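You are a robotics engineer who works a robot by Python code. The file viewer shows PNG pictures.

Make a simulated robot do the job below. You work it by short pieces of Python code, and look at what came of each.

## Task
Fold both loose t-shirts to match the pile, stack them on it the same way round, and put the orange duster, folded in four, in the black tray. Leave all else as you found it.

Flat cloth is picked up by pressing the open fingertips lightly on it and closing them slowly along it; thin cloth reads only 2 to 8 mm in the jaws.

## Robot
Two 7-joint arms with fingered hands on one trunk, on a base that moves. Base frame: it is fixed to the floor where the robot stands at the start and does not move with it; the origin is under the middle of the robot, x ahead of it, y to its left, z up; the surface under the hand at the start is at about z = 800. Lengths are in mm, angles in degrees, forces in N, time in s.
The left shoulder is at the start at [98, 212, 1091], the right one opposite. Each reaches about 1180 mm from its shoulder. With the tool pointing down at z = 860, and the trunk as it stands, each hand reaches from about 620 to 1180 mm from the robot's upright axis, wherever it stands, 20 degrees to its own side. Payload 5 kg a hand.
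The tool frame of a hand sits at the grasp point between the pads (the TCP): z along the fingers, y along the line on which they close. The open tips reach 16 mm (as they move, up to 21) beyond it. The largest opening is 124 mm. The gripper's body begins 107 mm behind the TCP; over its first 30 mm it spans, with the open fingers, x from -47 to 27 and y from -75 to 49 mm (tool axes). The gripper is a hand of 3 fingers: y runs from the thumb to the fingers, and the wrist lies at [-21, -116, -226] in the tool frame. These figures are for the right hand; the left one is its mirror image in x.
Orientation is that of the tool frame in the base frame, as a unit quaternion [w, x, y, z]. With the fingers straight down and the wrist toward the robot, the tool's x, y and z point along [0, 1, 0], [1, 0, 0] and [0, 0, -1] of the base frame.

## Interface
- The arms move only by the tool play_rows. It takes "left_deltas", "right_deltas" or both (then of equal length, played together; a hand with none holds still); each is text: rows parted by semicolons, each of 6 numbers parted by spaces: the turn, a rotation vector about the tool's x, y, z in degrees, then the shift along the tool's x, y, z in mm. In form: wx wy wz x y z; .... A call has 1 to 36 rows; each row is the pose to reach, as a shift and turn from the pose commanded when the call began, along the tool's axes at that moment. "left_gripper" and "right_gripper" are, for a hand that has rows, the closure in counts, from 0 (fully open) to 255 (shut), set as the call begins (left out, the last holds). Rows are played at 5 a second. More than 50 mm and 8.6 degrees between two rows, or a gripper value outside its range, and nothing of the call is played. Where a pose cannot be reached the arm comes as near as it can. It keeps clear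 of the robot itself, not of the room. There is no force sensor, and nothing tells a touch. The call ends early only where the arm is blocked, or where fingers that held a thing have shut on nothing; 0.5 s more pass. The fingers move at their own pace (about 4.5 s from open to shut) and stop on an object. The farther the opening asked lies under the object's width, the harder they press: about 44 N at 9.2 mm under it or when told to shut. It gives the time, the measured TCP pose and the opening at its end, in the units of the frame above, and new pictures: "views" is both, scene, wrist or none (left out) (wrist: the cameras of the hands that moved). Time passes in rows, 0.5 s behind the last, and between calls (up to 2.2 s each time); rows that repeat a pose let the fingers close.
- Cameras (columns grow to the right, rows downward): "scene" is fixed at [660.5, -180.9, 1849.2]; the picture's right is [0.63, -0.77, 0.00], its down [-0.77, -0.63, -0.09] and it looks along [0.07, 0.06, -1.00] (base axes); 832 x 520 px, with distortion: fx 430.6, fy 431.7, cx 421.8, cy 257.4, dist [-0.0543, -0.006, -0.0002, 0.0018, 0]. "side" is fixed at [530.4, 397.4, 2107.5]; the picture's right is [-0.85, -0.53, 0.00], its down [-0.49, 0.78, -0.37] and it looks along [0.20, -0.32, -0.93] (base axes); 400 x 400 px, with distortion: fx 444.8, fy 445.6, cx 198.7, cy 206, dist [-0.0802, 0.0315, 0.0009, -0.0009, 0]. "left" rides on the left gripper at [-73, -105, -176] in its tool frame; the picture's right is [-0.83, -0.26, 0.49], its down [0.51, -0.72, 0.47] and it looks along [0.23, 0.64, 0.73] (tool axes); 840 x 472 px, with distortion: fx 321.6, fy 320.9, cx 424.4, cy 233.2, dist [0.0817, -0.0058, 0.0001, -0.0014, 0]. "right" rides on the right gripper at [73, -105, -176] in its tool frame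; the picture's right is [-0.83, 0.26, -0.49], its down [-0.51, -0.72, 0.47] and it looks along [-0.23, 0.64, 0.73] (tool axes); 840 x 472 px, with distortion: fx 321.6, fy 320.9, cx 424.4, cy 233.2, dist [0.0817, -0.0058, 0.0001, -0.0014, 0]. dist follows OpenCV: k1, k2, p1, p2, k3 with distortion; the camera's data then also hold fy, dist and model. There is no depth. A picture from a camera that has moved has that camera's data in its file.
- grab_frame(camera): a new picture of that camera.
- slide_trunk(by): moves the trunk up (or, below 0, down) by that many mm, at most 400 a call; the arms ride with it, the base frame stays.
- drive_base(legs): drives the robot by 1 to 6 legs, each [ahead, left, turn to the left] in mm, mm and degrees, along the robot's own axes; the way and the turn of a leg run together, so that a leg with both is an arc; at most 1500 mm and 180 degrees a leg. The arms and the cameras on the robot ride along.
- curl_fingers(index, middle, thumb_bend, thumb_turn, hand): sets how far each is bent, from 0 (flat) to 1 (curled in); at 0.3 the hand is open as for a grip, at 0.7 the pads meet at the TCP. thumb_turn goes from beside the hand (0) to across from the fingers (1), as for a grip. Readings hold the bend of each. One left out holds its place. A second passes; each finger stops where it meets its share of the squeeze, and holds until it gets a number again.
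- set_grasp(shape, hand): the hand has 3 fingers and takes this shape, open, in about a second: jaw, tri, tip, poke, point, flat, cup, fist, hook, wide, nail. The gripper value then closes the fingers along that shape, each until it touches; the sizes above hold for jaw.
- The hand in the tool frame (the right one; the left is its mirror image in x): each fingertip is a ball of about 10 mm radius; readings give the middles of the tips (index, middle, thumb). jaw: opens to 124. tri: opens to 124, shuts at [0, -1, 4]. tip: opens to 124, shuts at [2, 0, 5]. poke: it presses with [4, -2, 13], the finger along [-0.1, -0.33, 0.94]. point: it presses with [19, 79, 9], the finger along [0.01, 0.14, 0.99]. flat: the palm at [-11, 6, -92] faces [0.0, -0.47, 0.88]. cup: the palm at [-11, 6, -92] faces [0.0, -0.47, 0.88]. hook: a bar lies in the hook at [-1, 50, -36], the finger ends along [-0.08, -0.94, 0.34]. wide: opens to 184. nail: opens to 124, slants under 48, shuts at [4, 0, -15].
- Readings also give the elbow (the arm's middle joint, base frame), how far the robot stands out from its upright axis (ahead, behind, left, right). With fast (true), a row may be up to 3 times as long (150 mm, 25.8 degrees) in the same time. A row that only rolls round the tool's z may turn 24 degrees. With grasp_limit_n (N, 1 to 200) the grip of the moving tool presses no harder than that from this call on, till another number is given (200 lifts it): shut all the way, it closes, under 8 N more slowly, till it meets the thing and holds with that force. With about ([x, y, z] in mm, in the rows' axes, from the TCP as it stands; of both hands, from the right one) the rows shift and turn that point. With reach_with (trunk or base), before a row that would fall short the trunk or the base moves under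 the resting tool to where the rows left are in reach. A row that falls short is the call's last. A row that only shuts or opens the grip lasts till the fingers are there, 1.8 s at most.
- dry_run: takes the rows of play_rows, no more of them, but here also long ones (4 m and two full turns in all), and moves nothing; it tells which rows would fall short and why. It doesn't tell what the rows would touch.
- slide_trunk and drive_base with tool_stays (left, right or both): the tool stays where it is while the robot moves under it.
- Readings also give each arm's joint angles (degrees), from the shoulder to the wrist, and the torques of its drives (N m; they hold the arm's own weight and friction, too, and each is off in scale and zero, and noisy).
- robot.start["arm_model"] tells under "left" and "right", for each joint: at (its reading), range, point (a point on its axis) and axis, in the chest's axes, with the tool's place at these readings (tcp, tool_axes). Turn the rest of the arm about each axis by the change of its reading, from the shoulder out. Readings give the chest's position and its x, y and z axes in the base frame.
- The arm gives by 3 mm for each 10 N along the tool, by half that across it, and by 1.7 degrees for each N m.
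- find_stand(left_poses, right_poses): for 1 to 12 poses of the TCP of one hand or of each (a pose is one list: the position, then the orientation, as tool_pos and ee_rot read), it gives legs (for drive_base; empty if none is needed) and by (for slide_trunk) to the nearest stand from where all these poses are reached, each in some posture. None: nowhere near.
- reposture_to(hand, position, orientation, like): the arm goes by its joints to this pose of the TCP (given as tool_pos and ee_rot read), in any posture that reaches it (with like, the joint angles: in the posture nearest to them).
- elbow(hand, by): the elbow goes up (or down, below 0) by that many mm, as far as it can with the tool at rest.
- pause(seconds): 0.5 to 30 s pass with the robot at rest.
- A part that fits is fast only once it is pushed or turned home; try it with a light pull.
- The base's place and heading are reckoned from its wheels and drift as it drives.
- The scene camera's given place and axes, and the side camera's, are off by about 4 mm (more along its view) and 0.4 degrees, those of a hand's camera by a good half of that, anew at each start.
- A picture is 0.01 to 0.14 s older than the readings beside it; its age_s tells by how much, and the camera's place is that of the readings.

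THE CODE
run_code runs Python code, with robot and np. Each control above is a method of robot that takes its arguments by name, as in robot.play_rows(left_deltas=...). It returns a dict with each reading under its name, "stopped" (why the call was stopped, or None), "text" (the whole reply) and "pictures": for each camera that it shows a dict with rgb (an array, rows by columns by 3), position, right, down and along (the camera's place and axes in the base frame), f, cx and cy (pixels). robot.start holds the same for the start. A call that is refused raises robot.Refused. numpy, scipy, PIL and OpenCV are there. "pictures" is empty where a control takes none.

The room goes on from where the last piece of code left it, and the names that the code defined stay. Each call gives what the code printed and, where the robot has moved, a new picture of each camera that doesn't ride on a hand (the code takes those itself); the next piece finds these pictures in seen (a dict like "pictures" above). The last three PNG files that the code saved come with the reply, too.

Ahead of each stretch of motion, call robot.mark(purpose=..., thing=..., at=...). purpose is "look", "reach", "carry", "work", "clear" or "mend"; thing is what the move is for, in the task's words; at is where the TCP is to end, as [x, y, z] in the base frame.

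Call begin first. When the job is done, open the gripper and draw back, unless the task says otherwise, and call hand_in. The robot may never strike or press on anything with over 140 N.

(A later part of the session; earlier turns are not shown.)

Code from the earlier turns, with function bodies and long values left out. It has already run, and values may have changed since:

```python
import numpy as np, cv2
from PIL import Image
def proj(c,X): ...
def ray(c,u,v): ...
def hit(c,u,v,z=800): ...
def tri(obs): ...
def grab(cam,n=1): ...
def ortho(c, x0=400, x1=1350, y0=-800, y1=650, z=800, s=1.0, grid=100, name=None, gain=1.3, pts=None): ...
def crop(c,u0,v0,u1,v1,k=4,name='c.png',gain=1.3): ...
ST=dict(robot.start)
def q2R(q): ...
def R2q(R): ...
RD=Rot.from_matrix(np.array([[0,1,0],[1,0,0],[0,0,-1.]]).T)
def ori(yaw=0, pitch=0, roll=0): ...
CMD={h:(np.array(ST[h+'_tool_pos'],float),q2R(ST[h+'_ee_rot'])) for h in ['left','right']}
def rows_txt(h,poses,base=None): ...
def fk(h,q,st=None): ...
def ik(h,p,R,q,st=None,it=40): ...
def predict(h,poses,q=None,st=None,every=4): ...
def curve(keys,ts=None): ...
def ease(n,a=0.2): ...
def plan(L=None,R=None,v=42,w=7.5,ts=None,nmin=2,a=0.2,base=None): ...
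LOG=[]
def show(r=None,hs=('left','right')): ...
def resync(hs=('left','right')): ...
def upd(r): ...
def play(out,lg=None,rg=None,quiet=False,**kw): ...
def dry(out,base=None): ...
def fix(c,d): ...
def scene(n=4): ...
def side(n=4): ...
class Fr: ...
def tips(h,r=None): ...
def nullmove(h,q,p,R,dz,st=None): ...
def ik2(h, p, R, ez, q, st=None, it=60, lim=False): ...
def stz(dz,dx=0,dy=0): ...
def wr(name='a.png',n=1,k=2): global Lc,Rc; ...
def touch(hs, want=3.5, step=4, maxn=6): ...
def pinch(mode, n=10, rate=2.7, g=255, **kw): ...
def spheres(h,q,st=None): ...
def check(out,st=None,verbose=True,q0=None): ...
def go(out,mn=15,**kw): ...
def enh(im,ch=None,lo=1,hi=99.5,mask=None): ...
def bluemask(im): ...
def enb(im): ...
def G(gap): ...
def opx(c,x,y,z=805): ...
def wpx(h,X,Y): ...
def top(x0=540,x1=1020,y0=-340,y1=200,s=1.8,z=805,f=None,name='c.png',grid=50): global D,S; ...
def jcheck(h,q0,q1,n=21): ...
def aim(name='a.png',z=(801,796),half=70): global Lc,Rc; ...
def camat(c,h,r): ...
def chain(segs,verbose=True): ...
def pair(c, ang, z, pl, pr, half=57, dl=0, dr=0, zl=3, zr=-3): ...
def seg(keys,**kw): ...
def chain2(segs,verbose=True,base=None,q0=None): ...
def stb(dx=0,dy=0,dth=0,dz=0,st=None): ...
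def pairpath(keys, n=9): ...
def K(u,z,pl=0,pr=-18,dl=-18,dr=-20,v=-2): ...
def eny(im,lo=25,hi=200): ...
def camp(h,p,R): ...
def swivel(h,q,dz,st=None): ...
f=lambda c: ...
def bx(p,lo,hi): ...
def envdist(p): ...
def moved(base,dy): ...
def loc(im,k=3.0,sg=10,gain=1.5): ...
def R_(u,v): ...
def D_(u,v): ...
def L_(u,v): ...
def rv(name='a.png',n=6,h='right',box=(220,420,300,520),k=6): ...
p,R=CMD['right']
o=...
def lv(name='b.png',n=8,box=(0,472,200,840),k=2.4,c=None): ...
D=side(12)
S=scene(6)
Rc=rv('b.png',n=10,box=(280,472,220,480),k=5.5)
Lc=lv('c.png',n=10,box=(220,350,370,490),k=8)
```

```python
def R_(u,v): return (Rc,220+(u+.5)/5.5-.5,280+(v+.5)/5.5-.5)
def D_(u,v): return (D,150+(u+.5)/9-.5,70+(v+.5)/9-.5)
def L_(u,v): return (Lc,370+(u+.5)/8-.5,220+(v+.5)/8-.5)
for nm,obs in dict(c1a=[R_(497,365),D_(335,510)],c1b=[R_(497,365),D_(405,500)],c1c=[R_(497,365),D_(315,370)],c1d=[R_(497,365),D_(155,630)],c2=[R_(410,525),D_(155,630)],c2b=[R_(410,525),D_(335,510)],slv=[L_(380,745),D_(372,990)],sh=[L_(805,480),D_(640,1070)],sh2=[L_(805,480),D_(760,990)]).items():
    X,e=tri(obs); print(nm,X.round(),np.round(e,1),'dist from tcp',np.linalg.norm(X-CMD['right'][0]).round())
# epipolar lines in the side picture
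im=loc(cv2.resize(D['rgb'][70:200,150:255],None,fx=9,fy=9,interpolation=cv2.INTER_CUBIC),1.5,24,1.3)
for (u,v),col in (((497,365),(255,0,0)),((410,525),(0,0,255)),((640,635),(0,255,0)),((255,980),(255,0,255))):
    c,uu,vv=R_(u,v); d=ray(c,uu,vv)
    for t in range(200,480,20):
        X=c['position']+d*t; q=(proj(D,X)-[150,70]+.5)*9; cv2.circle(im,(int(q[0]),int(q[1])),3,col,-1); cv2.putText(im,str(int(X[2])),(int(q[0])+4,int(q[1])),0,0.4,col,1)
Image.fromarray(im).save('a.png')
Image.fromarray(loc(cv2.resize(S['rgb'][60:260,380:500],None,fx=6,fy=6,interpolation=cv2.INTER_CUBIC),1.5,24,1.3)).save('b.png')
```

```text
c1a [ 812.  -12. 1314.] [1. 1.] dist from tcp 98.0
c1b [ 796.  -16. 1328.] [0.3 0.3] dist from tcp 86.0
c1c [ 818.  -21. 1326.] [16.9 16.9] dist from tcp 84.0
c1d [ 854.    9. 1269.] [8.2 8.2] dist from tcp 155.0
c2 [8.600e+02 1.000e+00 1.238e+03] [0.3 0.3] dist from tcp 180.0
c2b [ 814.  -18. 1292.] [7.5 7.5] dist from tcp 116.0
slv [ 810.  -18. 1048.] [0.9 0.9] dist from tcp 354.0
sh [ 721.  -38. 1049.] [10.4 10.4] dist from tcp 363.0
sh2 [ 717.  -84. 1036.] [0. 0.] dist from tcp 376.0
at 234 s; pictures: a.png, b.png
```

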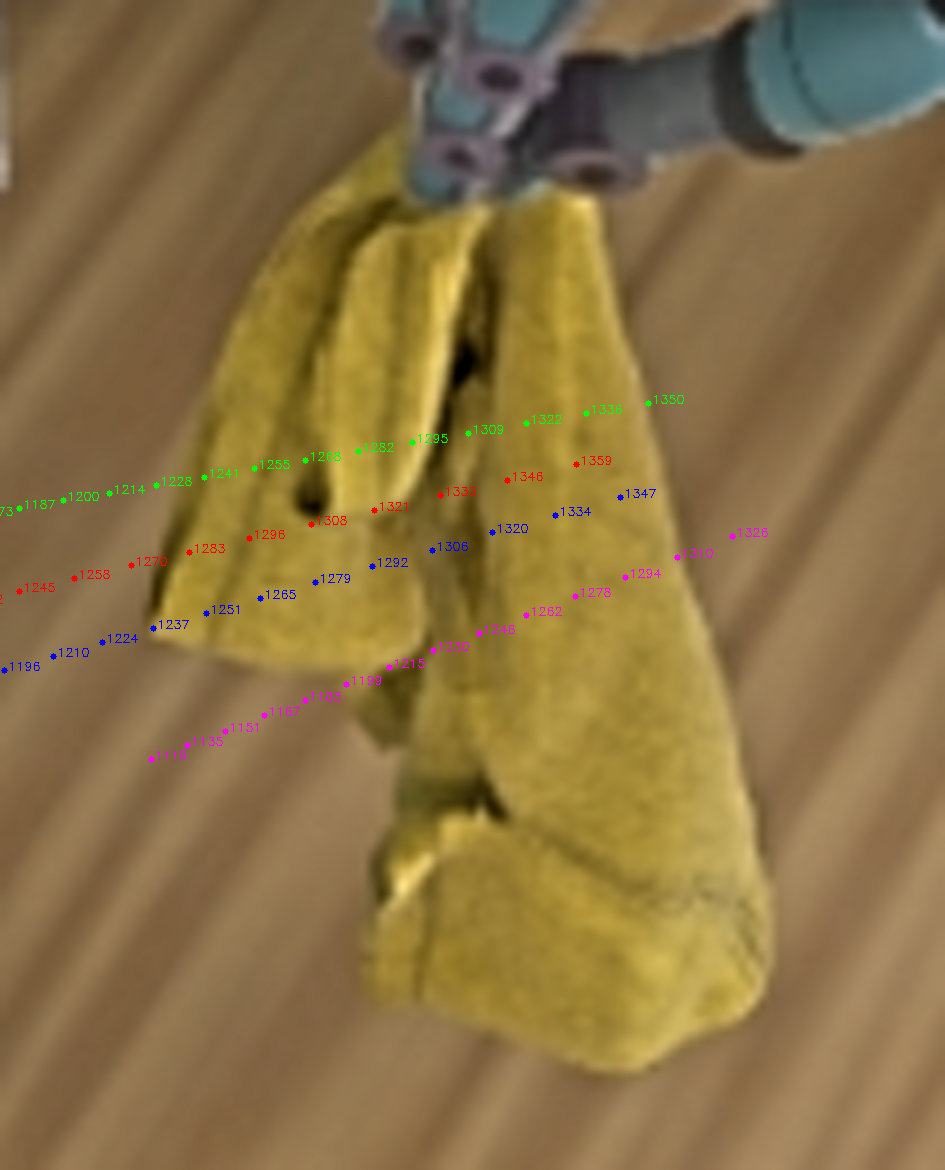

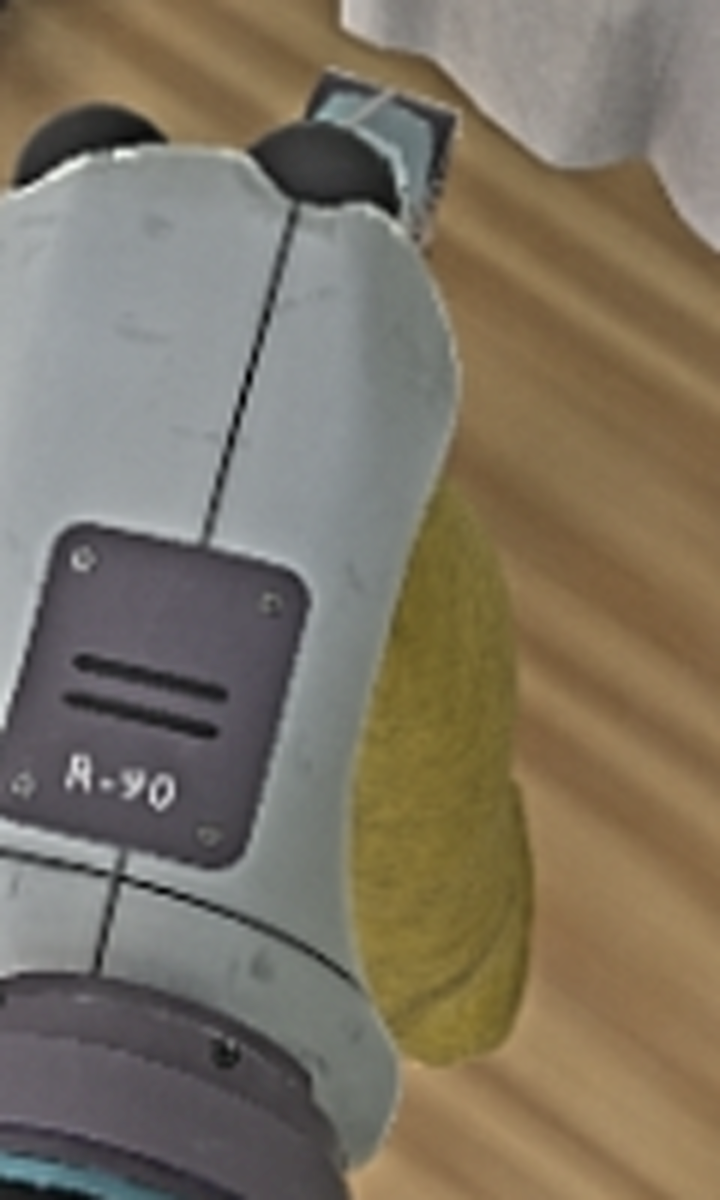

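```python
def ypr(q):
    R=q2R(q); e=(R*RD.inv()); 
    # decompose as ori(yaw,pitch,roll)
    from scipy.optimize import least_squares
    y=R.apply([0,1,0]); yaw=np.degrees(np.arctan2(y[1],y[0])); pit=np.degrees(np.arcsin(y[2])); rr=(ori(yaw,pit,0).inv()*R).as_rotvec()[1]
    return [int(round(yaw)),int(round(pit)),int(round(np.degrees(rr)))]
for i,r in enumerate(LOG[:77]):
    print(i,int(r['clock']),np.round(r['robot x, y, heading']).astype(int).tolist(),int(r['chest position'][2]),'L',np.round(r['left_tool_pos']).astype(int).tolist(),ypr(r['left_ee_rot']),int(r['left_finger_gap']),int(r['left_elbow'][2]),'R',np.round(r['right_tool_pos']).astype(int).tolist(),ypr(r['right_ee_rot']),int(r['right_finger_gap']),np.round(r['right_elbow']).astype(int).tolist())
ortho(fix(robot.start['pictures']['scene'],[-1,-7,0]),450,1250,-700,520,z=802,s=1.1,grid=100,name='a.png');
```

```text
5, 1, 0] 46 989 R [982, -240, 809] [5, 1, 0] 36 [444, -410, 1048]
6 13 [-36, 90, 0] 1101 L [1018, 42, 818] [5, 1, 0] 46 989 R [982, -240, 809] [5, 1, 0] 36 [444, -409, 1047]
7 16 [-36, 90, 0] 1101 L [997, 40, 818] [5, 1, 0] 0 975 R [964, -241, 809] [5, 2, 0] 0 [431, -426, 1047]
8 20 [-36, 90, 0] 1102 L [917, 33, 890] [5, 15, 0] 0 962 R [935, -245, 836] [5, 15, 0] 0 [373, -483, 1041]
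9 22 [-36, 90, 0] 1101 L [837, 30, 847] [5, 42, 0] 0 892 R [897, -252, 828] [0, 29, 0] 0 [318, -518, 1005]
10 24 [-36, 90, 0] 1101 L [838, 29, 848] [5, 42, 0] 0 1091 R [897, -252, 828] [0, 29, 0] 0 [318, -518, 1004]
11 25 [-36, 90, 0] 1101 L [820, 28, 844] [5, 41, 0] 0 1093 R [899, -252, 827] [0, 28, 0] 0 [322, -516, 1006]
12 27 [-36, 90, 0] 1101 L [806, 27, 854] [5, 39, 0] 43 1097 R [887, -254, 835] [0, 27, 0] 45 [316, -521, 1012]
13 30 [-36, 90, 0] 1101 L [862, 44, 826] [5, -2, 0] 7 1106 R [918, -247, 818] [5, 1, 0] 0 [398, -462, 1050]
14 31 [-36, 90, 0] 1101 L [862, 44, 822] [5, -2, 0] 7 1104 R [918, -247, 818] [5, 1, 0] 0 [398, -462, 1050]
15 32 [-36, 90, 0] 1100 L [862, 44, 820] [5, -2, 0] 7 1107 R [918, -247, 818] [5, 1, 0] 0 [398, -462, 1049]
16 34 [-36, 90, 0] 1100 L [840, 42, 819] [5, -2, 0] 18 1106 R [877, -251, 816] [5, 1, 0] 0 [368, -489, 1048]
17 36 [-36, 90, 0] 1101 L [864, 44, 819] [5, -2, 0] 18 1104 R [932, -246, 815] [5, 1, 0] 0 [408, -451, 1045]
18 39 [-36, 90, 0] 1101 L [860, 28, 828] [0, 0, 0] 18 1107 R [915, -201, 850] [0, 0, 0] 0 [416, -444, 1065]
19 40 [-36, 90, 0] 1101 L [858, 28, 828] [0, 0, 0] 0 1111 R [915, -201, 850] [0, 0, 0] 1 [416, -444, 1065]
20 43 [-36, 90, 0] 1101 L [820, 26, 856] [-8, 10, 0] 0 1122 R [916, -201, 850] [0, 0, 0] 0 [416, -444, 1065]
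21 44 [-36, 90, 0] 1101 L [812, 27, 852] [-8, 10, 0] 31 1120 R [915, -201, 850] [0, 0, 0] 3 [416, -444, 1064]
22 46 [-36, 90, 0] 1102 L [816, 76, 900] [-20, 0, -1] 31 1150 R [915, -201, 849] [0, 0, 0] 0 [416, -444, 1065]
23 48 [-36, 90, 0] 1101 L [826, 25, 844] [-30, 0, 0] 31 1114 R [915, -201, 850] [0, 0, 0] 2 [416, -444, 1065]
24 50 [-36, 90, 0] 1101 L [824, 22, 840] [-30, 0, 0] 0 1113 R [915, -201, 850] [0, 0, 0] 0 [416, -444, 1065]
25 53 [-36, 90, 0] 1101 L [906, 63, 965] [-30, 0, 0] 0 1158 R [915, -200, 850] [0, 0, 0] 1 [416, -444, 1065]
26 56 [-36, 90, 0] 1101 L [778, 53, 838] [-20, 25, 0] 0 1052 R [915, -201, 849] [0, 0, 0] 2 [417, -444, 1064]
27 58 [-36, 90, 0] 1101 L [790, 51, 843] [-20, 25, 0] 0 1053 R [838, -244, 862] [-10, 0, 0] 22 [359, -498, 1070]
28 61 [-36, 90, 0] 1101 L [790, 51, 843] [-20, 25, 0] 0 1053 R [851, -224, 815] [-30, 4, 0] 28 [392, -467, 1050]
29 63 [-36, 90, 0] 1101 L [790, 51, 843] [-20, 25, 0] 0 1053 R [840, -217, 815] [-30, 4, 0] 0 [389, -470, 1049]
30 64 [-36, 90, 0] 1101 L [790, 51, 843] [-20, 25, 0] 0 1053 R [844, -220, 828] [-28, 3, 0] 0 [388, -472, 1055]
31 70 [-36, 90, 0] 1102 L [790, 51, 842] [-20, 25, 0] 0 1053 R [892, -251, 825] [1, 2, 0] 0 [378, -481, 1056]
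32 75 [-36, 90, 0] 1101 L [808, 52, 838] [-20, 25, 0] 0 1055 R [898, -250, 823] [1, 2, 0] 0 [382, -477, 1053]
33 78 [-36, 90, 0] 1101 L [792, 55, 837] [-20, 27, 0] 0 1045 R [893, -250, 821] [1, 2, 0] 0 [379, -480, 1052]
34 80 [-36, 90, 0] 1102 L [780, 57, 842] [-20, 27, 0] 30 1048 R [885, -250, 825] [1, 2, 0] 30 [374, -485, 1054]
35 83 [-36, 90, 0] 1103 L [641, 77, 900] [-15, 0, 0] 24 1146 R [741, -270, 960] [10, 0, 0] 19 [269, -554, 1101]
36 89 [-36, 90, 0] 1105 L [641, 76, 901] [-15, 0, 0] 24 1148 R [700, -268, 930] [20, 0, 0] 19 [232, -570, 1098]
37 90 [-36, 90, 0] 1101 L [605, 51, 840] [-15, 2, 0] 24 1113 R [695, -268, 837] [20, 2, 0] 19 [217, -575, 1077]
38 92 [-36, 90, 0] 1101 L [607, 51, 817] [-15, 2, 0] 24 1097 R [698, -268, 813] [20, 2, 0] 19 [221, -573, 1070]
39 93 [-36, 90, 0] 1102 L [607, 51, 817] [-15, 2, 0] 24 1098 R [699, -268, 812] [20, 2, 0] 20 [221, -573, 1070]
40 94 [-36, 90, 0] 1102 L [606, 51, 817] [-15, 2, 0] 22 1098 R [698, -268, 812] [20, 2, 0] 20 [222, -573, 1070]
41 96 [-36, 90, 0] 1102 L [616, 49, 816] [-15, 2, 0] 0 1096 R [707, -266, 810] [20, 2, 0] 0 [229, -570, 1069]
42 101 [-36, 90, 0] 1101 L [850, 49, 854] [10, -24, 0] 0 1109 R [775, -269, 828] [-14, -24, 0] 0 [365, -494, 1083]
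43 103 [-36, 90, 0] 1101 L [632, 27, 846] [-8, 2, 0] 37 1126 R [728, -264, 833] [10, -4, 0] 0 [270, -553, 1075]
44 105 [-36, 90, 0] 1103 L [632, 21, 817] [-8, 2, 0] 38 1110 R [727, -264, 834] [10, -4, 0] 0 [270, -553, 1076]
45 108 [-36, 90, 0] 1102 L [632, 21, 816] [-8, 2, 0] 0 1110 R [727, -264, 834] [10, -4, 0] 0 [270, -553, 1076]
46 109 [-36, 90, 0] 1101 L [636, 29, 846] [-10, 0, 0] 0 1129 R [727, -264, 834] [10, -4, 0] 0 [270, -554, 1075]
47 114 [-36, 90, 0] 1103 L [828, 44, 852] [10, -25, 0] 0 1116 R [777, -269, 829] [-14, -24, 0] 0 [366, -492, 1084]
48 123 [-36, 90, 0] 1103 L [873, 44, 846] [10, -25, 0] 27 1107 R [815, -273, 826] [-14, -24, 0] 27 [392, -470, 1080]
49 126 [-36, 90, 0] 1102 L [797, 52, 844] [-15, 0, 0] 24 1120 R [790, -270, 894] [0, 0, 0] 27 [305, -535, 1096]
50 131 [-36, 90, 0] 1102 L [797, 50, 841] [-15, 0, 0] 0 1118 R [790, -270, 894] [0, 0, 0] 27 [305, -535, 1096]
51 133 [-36, 90, 0] 1102 L [828, 50, 872] [-6, -10, 0] 0 1136 R [790, -270, 894] [0, 0, 0] 27 [305, -535, 1096]
52 139 [-36, 90, 0] 1102 L [765, -259, 851] [-88, 2, 0] 31 1060 R [877, -261, 848] [92, 2, 0] 27 [460, -387, 1053]
53 140 [-36, 90, 0] 1101 L [765, -259, 851] [-88, 2, 0] 31 1146 R [877, -260, 849] [92, 2, 0] 27 [460, -387, 1053]
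54 142 [-36, 90, 0] 1101 L [765, -252, 820] [-88, 2, 0] 33 1099 R [878, -247, 812] [92, 1, 0] 34 [462, -382, 1037]
55 143 [-36, 90, 0] 1101 L [764, -252, 821] [-88, 2, 0] 33 1099 R [878, -247, 810] [92, 1, 0] 35 [463, -381, 1036]
56 144 [-36, 90, 0] 1101 L [765, -252, 820] [-88, 2, 0] 36 1097 R [878, -247, 810] [92, 1, 0] 33 [463, -381, 1035]
57 146 [-36, 90, 0] 1101 L [764, -236, 821] [-88, 2, 0] 0 1074 R [877, -232, 810] [92, 1, 0] 3 [462, -381, 1034]
58 148 [-36, 90, 0] 1101 L [764, -228, 858] [-88, 4, 0] 0 1087 R [878, -224, 848] [92, -4, 0] 0 [465, -381, 1061]
59 152 [-36, 90, 0] 1100 L [754, 21, 926] [-87, 20, 0] 0 1056 R [868, 24, 916] [93, -24, 0] 0 [526, -238, 1131]
60 154 [-36, 90, 0] 1102 L [750, 90, 861] [-87, 30, 0] 0 975 R [863, 94, 850] [93, -33, 0] 0 [541, -159, 1108]
61 157 [-36, 90, 0] 1102 L [748, 135, 860] [-87, 30, 0] 32 975 R [861, 138, 851] [93, -33, 0] 32 [542, -119, 1108]
62 161 [-36, 90, 0] 1101 L [817, 130, 930] [-88, 0, 0] 52 1104 R [775, -151, 914] [92, 0, 0] 52 [407, -455, 1069]
63 162 [-36, 90, 0] 1102 L [816, 130, 931] [-88, 0, 0] 52 1104 R [775, -150, 915] [92, 0, 0] 52 [403, -458, 1127]
64 164 [-36, 90, 0] 1100 L [877, -48, 872] [-87, -12, 0] 35 1107 R [763, -54, 865] [93, 12, 0] 36 [417, -445, 1080]
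65 166 [-36, 90, 0] 1100 L [877, -51, 824] [-87, -12, 0] 35 1080 R [763, -56, 816] [93, 12, 0] 36 [417, -444, 1058]
66 168 [-36, 90, 0] 1102 L [876, -35, 825] [-87, -12, 0] 0 1083 R [762, -39, 818] [93, 12, 0] 0 [422, -437, 1058]
67 170 [-36, 90, 0] 1102 L [877, -22, 869] [-87, -6, 0] 0 1092 R [762, -28, 862] [93, 6, 0] 0 [433, -426, 1096]
68 176 [-36, 90, 0] 1102 L [866, 58, 934] [-87, 0, 0] 0 1109 R [752, 52, 927] [93, 0, 0] 0 [465, -376, 1152]
69 179 [-36, 90, 0] 1254 L [867, 58, 1092] [-87, 0, 0] 0 1163 R [752, 51, 1085] [93, 0, 0] 0 [460, -313, 1131]
70 185 [-36, 90, 0] 1253 L [724, 393, 1082] [-12, 1, 0] 0 1073 R [733, 282, 1077] [166, -18, 0] 0 [510, -58, 1273]
71 189 [-36, 90, 0] 1253 L [588, 377, 1000] [-13, 1, 0] 0 1064 R [597, 266, 996] [166, -18, 0] 0 [514, -148, 1239]
72 193 [-36, 90, 0] 1253 L [494, 368, 890] [-17, 4, 0] 0 1108 R [503, 257, 886] [166, -18, 0] 0 [508, -172, 1178]
73 194 [-36, 90, 0] 1253 L [489, 365, 873] [-14, 5, 0] 0 1097 R [499, 253, 869] [170, -18, 0] 0 [506, -173, 1168]
74 196 [-36, 90, 0] 1253 L [479, 365, 877] [-15, 4, 0] 28 1110 R [489, 251, 873] [169, -18, 0] 25 [507, -176, 1173]
75 197 [-36, 90, 0] 1254 L [481, 365, 928] [-17, 0, 0] 29 1117 R [491, 251, 924] [168, -18, 0] 29 [509, -179, 1200]
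76 202 [-36, 90, 0] 1253 L [580, 328, 986] [-25, 0, 0] 37 1044 R [641, -66, 987] [68, -4, 0] 38 [330, -499, 1222]
at 234 s; pictures: a.png
```

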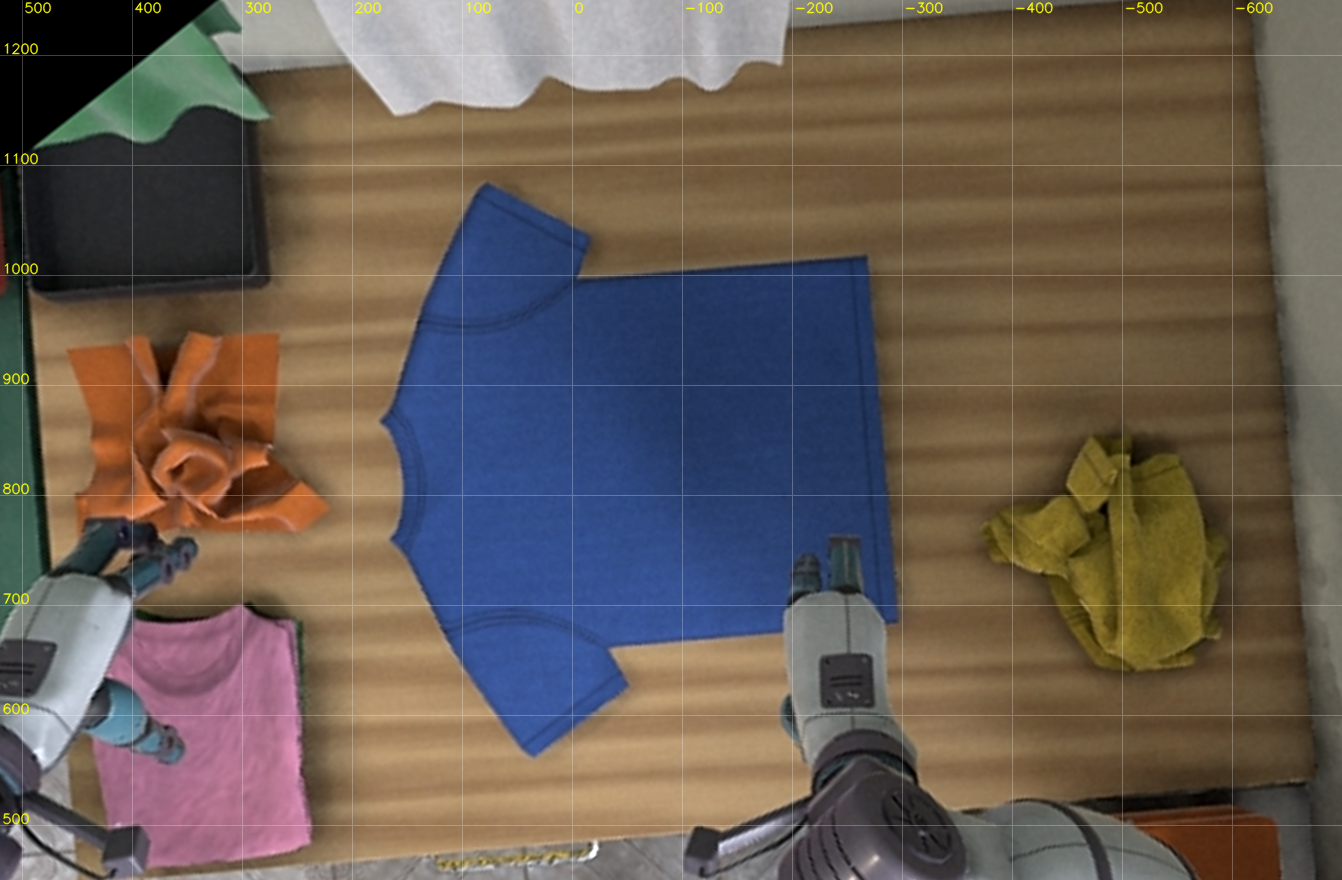

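```python
for (u,v),(du,dv) in (((255,980),(375,668)),((300,740),(240,655))):
    X,e=tri([R_(u,v),D_(du,dv)]); print(X.round(),np.round(e,1))
for roll in (-80,80):
    R=ori(-10,0,roll); print(roll,'z',R.apply([0,0,1]).round(2),'x',R.apply([1,0,0]).round(2))
def zdir(R): return R.apply([0,0,1])
Rl=ori(-10,0,-78)
tgt=np.array([822,8,1250.])
segs=[dict(L=[(tgt-zdir(Rl)*110,Rl)],R=[(np.array([810,-61,1400.]),ori(55,35))],v=34,w=7),
      dict(L=[(tgt,Rl)]),
      dict(L=[(np.array([810,110,1400.]),ori(-10,20,-30))],R=[(np.array([810,-61,1330.]),ori(40,30))]),
      dict(R=[(np.array([800,-150,1200.]),ori(20,15,40)),(np.array([810,-60,1090.]),ori(10,0,78))]),
      dict(R=[(np.array([810,50,1090.]),ori(10,0,78))])]
outs=chain2(segs)
```

```text
[ 815.  -31. 1211.] [0.5 0.5]
[ 842.  -11. 1217.] [3.2 3.2]
-80 z [-0.17 -0.97 -0.17] x [ 0.03  0.17 -0.98]
80 z [ 0.17  0.97 -0.17] x [0.03 0.17 0.98]
clear: [('left palm-towelG', (108, 16)), ('left palm-rail', (123, 16)), ('right jlim6', (138, 16)), ('right elbow-rrail', (142, 1)), ('left elbow-pile', (146, 6))]
  end left [ 93.  25. -42.  84.  91. -46.  56.] elb [ 451.  584. 1086.]
  end right [102.  36. -18.  79.  90. -81. -23.] elb [ 423. -293. 1173.]
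clear: [('left palm-towelG', (114, 0)), ('left palm-rail', (130, 0)), ('left palm-towelW', (148, 2)), ('left elbow-pile', (149, 2)), ('left jlim2', (167, 2))]
  end left [ 93.  19. -48.  85.  80. -40.  65.] elb [ 468.  531. 1079.]
clear: [('left palm-towelG', (131, 0)), ('right jlim6', (139, 0)), ('left palm-rail', (144, 0)), ('right elbow-rrail', (149, 8)), ('left palm-towelW', (151, 0))]
  end left [120.  26. -58.  89.  65. -66.  58.] elb [ 477.  587. 1287.]
  end right [ 95.  41. -22.  92.  76. -75.  -8.] elb [ 390. -323. 1134.]
clear: [('right elbow-shelf', (27, 12)), ('right elbow-toolbox', (80, 12)), ('right fore-shelf', (85, 12)), ('right fore-rrail', (107, 6)), ('right upper-shelf', (114, 12))]
  end right [ 67.  34.  -9.  77. 104. -69.  23.] elb [ 321. -282.  961.]
clear: [('right elbow-shelf', (9, 2)), ('right fore-shelf', (70, 2)), ('right elbow-toolbox', (84, 0)), ('right upper-shelf', (105, 2)), ('right elbow-table', (118, 2))]
  end right [ 67.  29. -14.  84.  97. -62.  30.] elb [ 332. -246.  941.]
at 234 s; pictures: none, as the robot has not moved
```

```python
robot.mark(purpose='reach',thing='hem corner of the yellow t-shirt',at=[800,6,1250])
Rl=ori(-10,0,-78); tgt=np.array([800,6,1250.])
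o=plan(L=[(tgt-zdir(Rl)*85,Rl)],R=[(np.array([810,-61,1400.]),ori(70,35))],v=30,w=6); go(o,lg=G(40))
Lc=lv('a.png',n=8,box=(60,472,280,680),k=3); D=side(8); Rc=rv('b.png',n=8,box=(250,472,200,500),k=4.5)
Image.fromarray(loc(cv2.resize(D['rgb'][70:200,150:255],None,fx=9,fy=9,interpolation=cv2.INTER_CUBIC),1.5,24,1.3)).save('c.png')
```

```text
clear: [('right jlim6', (98, 19)), ('left palm-towelG', (135, 19)), ('right elbow-rrail', (142, 1)), ('left elbow-pile', (144, 7)), ('left jlim6', (147, 0))]
  end left [ 91.  25. -43.  89.  85. -44.  62.] elb [ 448.  582. 1075.]
  end right [106.  32. -18.  66. 100. -91. -37.] elb [ 445. -265. 1200.]
t 238.8 rows 20
left pos [ 814.7   87.  1267.7] err [ 0.3 -0.9  0. ] rerr [-0.   0.  -0.1] gap 39.5 elb [ 448.  577. 1072.]
   tips [[-8.3, 28.7, 4.7], [16.4, 29.3, 5.3], [-0.3, -30.6, 3.1]] z [1274.8 1250.5 1267.4] q [ 91.  24. -42.  88.  85. -45.  62.] tq [43.72, 5.83, 15.4, 11.34, 0.14, 1.75, -0.04]
right pos [ 810.3  -62.1 1399.6] err [ 0.3 -1.1 -0.4] rerr [-0.1 -0.2  0.4] gap 0.0 elb [ 445. -265. 1199.]
   tips [[8.7, 1.8, 4.3], [-17.0, 3.7, 5.6], [-2.2, -8.9, 3.9]] z [1397.1 1397.1 1391.3] q [106.  32. -17.  66.  99. -91. -37.] tq [47.85, 2.52, 5.34, 7.41, 1.33, 1.51, 0.16]
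at 240 s; pictures: scene, side, a.png, b.png, c.png
```

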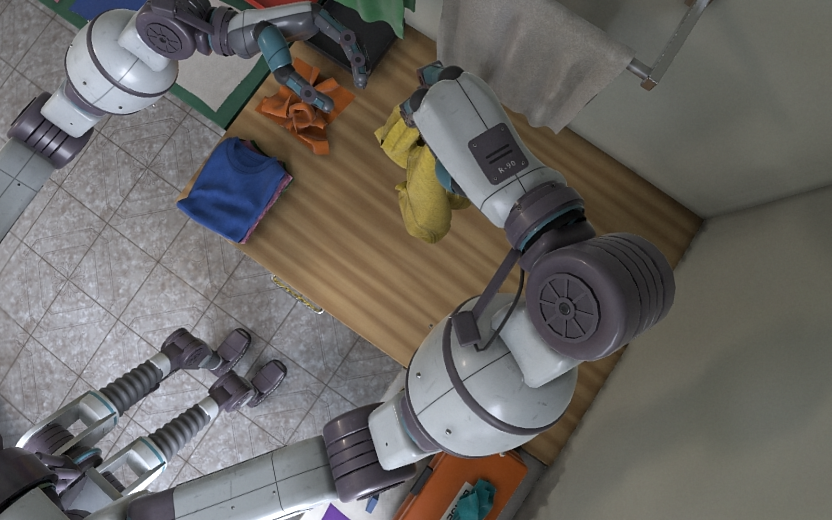

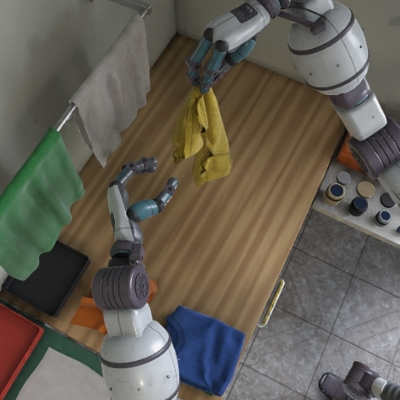

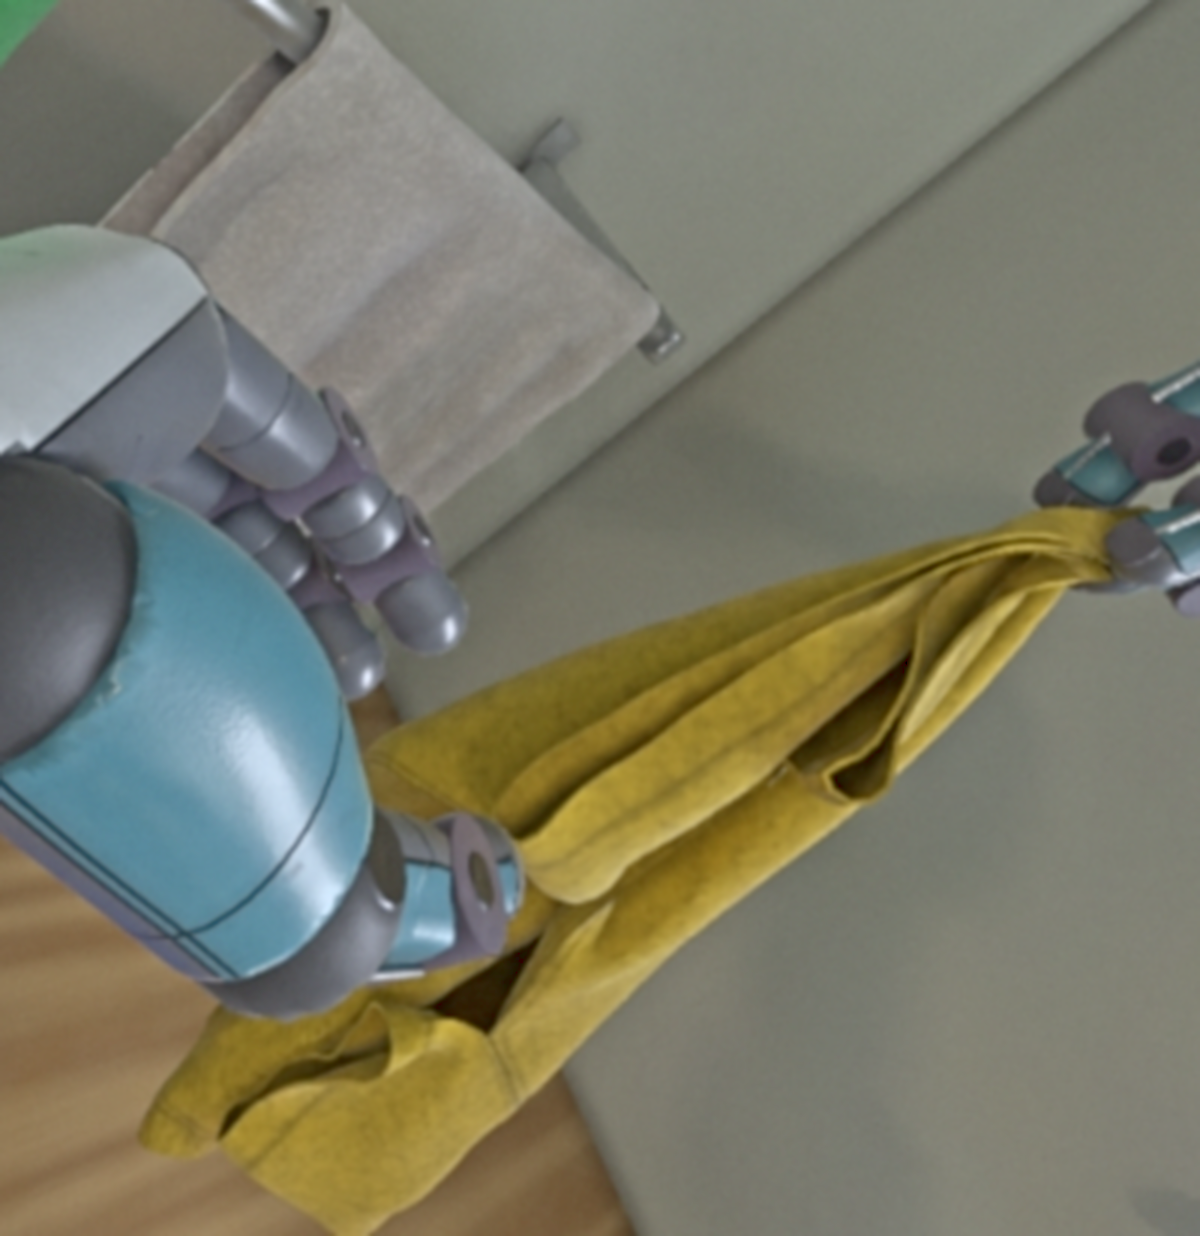

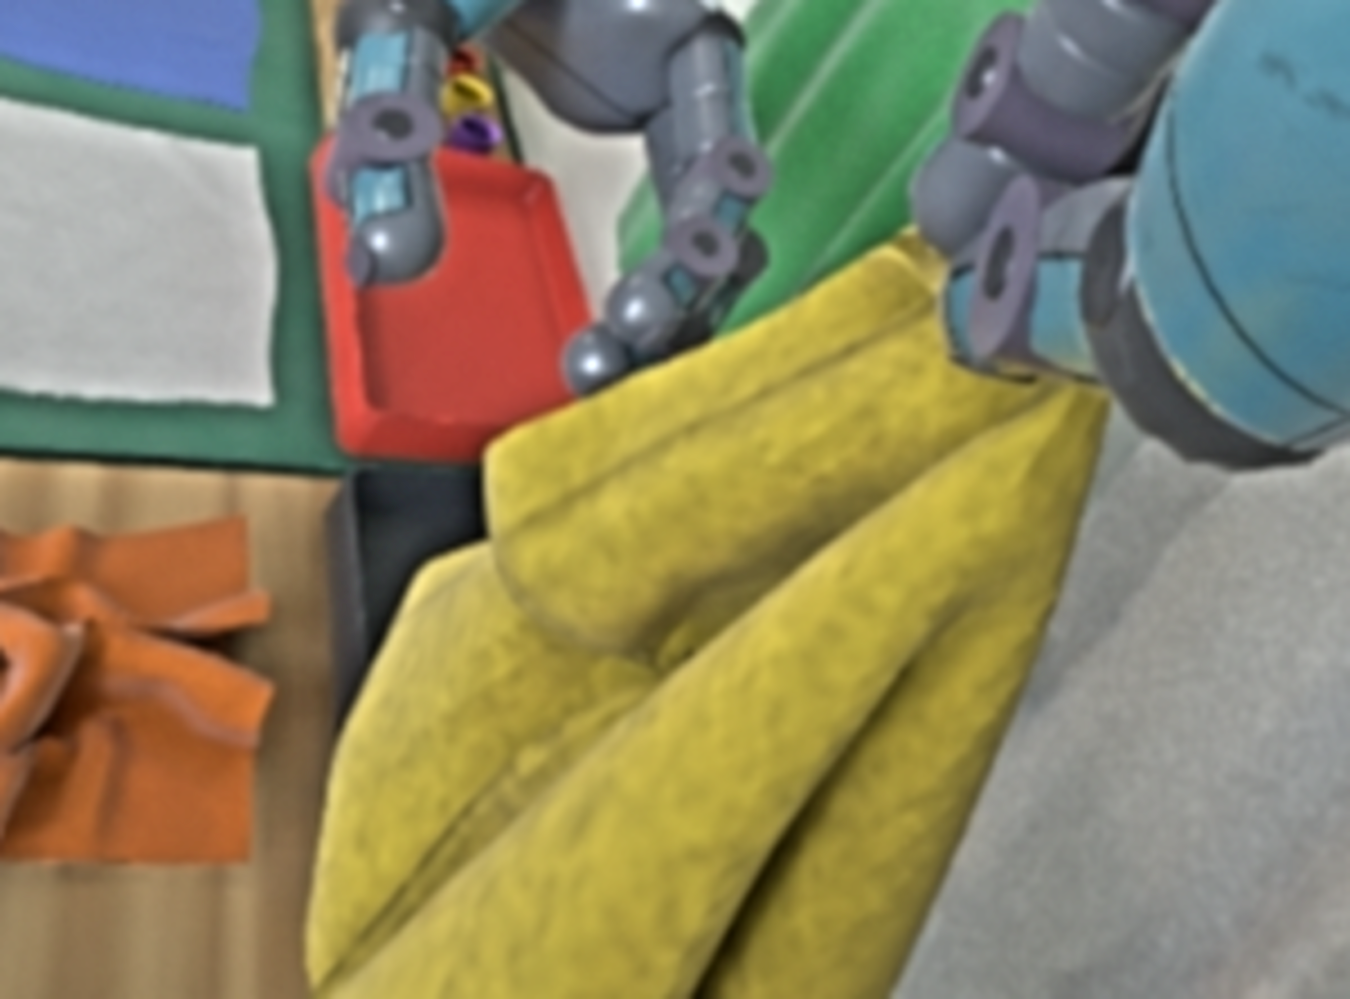

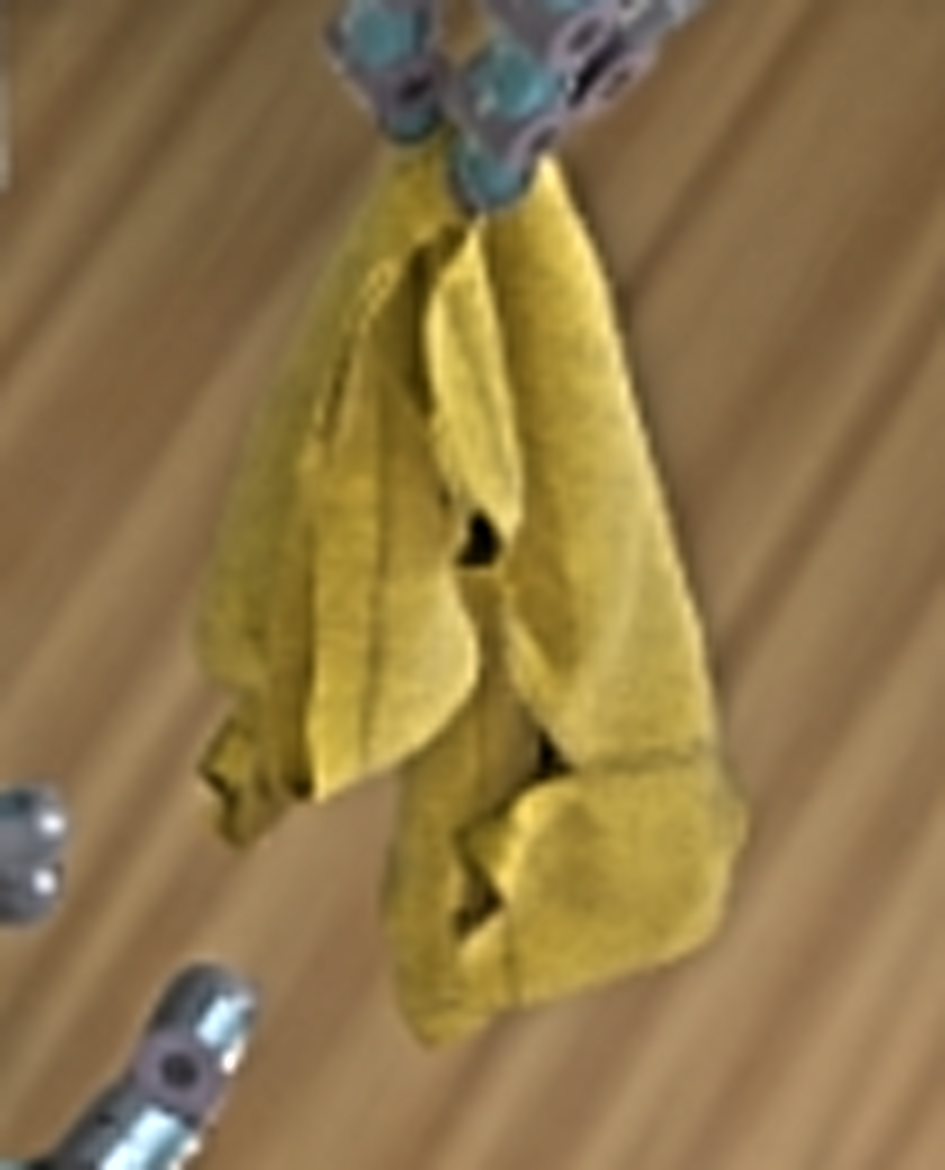

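```python
def P_(c,x0,y0,k): return lambda u,v:(c,x0+(u+.5)/k-.5,y0+(v+.5)/k-.5)
L_=P_(Lc,280,60,3);R_=P_(Rc,200,250,4.5);D_=P_(D,150,70,9); S=scene(8)
for nm,obs in dict(c2=[L_(520,836),R_(415,572),D_(315,795)],c2lr=[L_(520,836),R_(415,572)],c2ld=[L_(520,836),D_(315,795)],back=[L_(497,805),D_(275,785)],seam=[L_(580,903),D_(475,670)],seam2=[R_(305,930),D_(475,670)],c1=[L_(850,797),R_(487,445),D_(500,555)]).items():
    X,e=tri(obs); print(nm,X.round(),np.round(e,1),'tool',q2R(ST['left_ee_rot']).inv().apply(X-ST['left_tool_pos']).round())
Image.fromarray(loc(cv2.resize(S['rgb'][60:200,300:470],None,fx=7,fy=7,interpolation=cv2.INTER_CUBIC),1.5,24,1.3)).save('a.png')
```

```text
c2 [ 801.   18. 1237.] [0.8 0.6 0.9] tool [15. -2. 76.]
c2lr [ 801.   17. 1237.] [0.1 0.1] tool [15. -2. 76.]
c2ld [ 800.   19. 1239.] [0. 0.] tool [14. -3. 74.]
back [ 810.   22. 1237.] [0.2 0.2] tool [16.  7. 70.]
seam [ 790.  -43. 1214.] [2.4 2.4] tool [ 25.  -2. 140.]
seam2 [ 791.  -41. 1219.] [0.4 0.4] tool [ 21.  -1. 137.]
c1 [ 775.  -25. 1311.] [0.8 0.8 0.4] tool [-67. -20. 105.]
at 240 s; pictures: a.png
```

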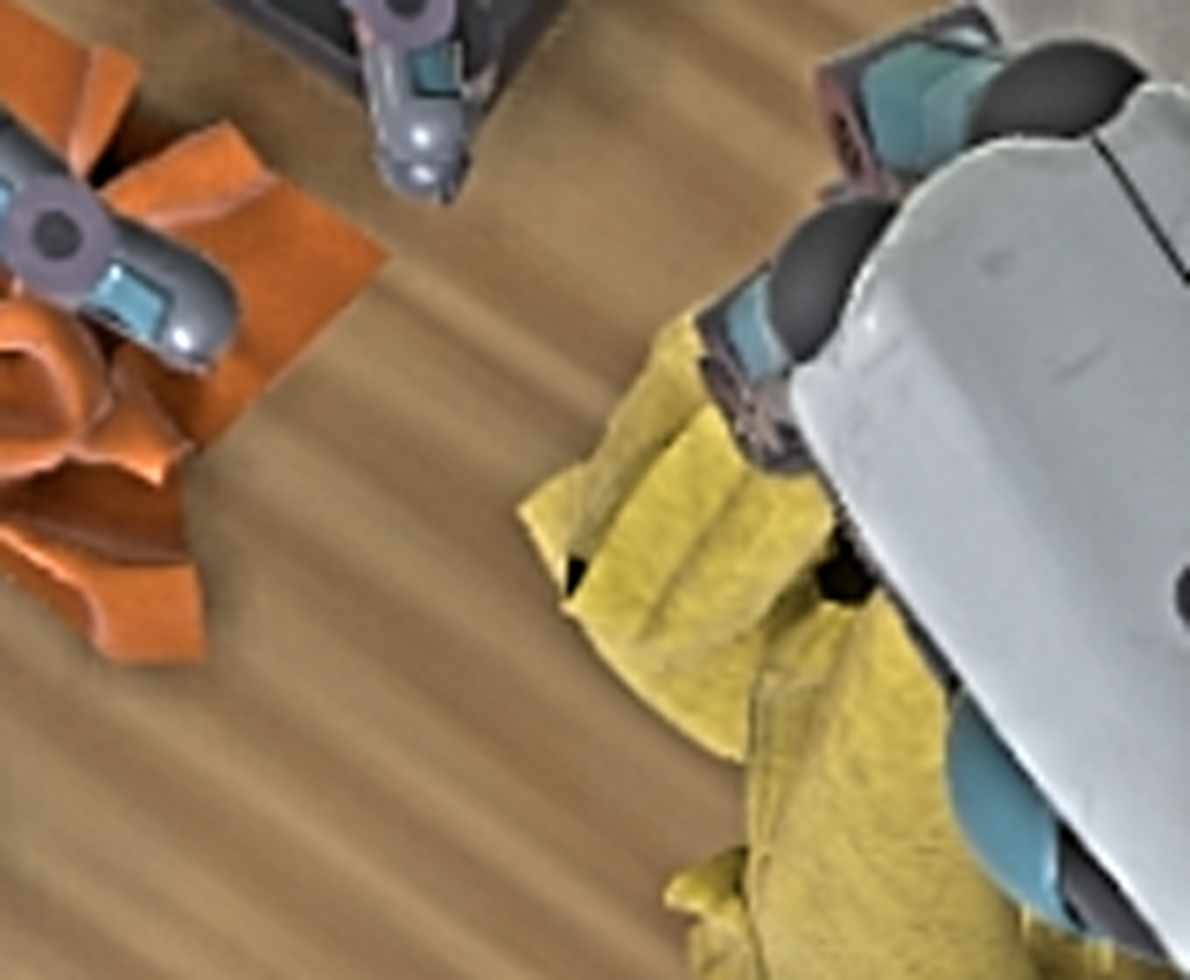

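```python
p,R=CMD['left']; tg=np.array(ST['left_tool_pos'])+R.apply([-1,2,88])
o=plan(L=[(tg,R)],v=22); go(o,lg=G(34))
Lc=lv('a.png',n=6,box=(200,420,340,560),k=5)
play({'left':[CMD['left']]*7},lg=255)
Lc=lv('b.png',n=6,box=(200,420,340,560),k=5)
D=side(8); Image.fromarray(loc(cv2.resize(D['rgb'][70:200,150:255],None,fx=9,fy=9,interpolation=cv2.INTER_CUBIC),1.5,24,1.3)).save('c.png')
```

```text
clear: [('left palm-towelG', (137, 0)), ('left elbow-pile', (138, 4)), ('left palm-rail', (152, 0)), ('left jlim2', (166, 4)), ('left palm-towelW', (167, 4))]
  end left [ 91.  18. -46.  88.  76. -42.  69.] elb [ 462.  530. 1066.]
t 241.2 rows 5
left pos [8.0180e+02 1.2000e+00 1.2503e+03] err [ 0.1 -0.5 -0.1] rerr [-0.   0.1  0.2] gap 35.7 elb [ 463.  531. 1067.]
   tips [[-7.5, 26.5, 4.7], [15.3, 27.1, 4.4], [0.1, -27.4, 2.5]] z [1256.7 1234.5 1249.6] q [ 91.  19. -47.  88.  76. -41.  69.] tq [42.99, 3.42, 15.34, 11.04, -0.04, 1.67, 0.0]
t 245.6 rows 7
left pos [ 801.9    1.4 1250.2] err [ 0.2 -0.3 -0.2] rerr [-0.   0.1  0.2] gap 0.0 elb [ 463.  531. 1067.]
   tips [[-9.1, 0.7, 4.8], [15.8, -1.6, 3.6], [2.8, -5.0, 2.8]] z [1258.1 1234.  1246.9] q [ 91.  19. -47.  88.  76. -41.  69.] tq [44.06, 3.6, 15.39, 10.89, 0.05, 1.65, 0.02]
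at 246 s; pictures: scene, side, a.png, b.png, c.png
```

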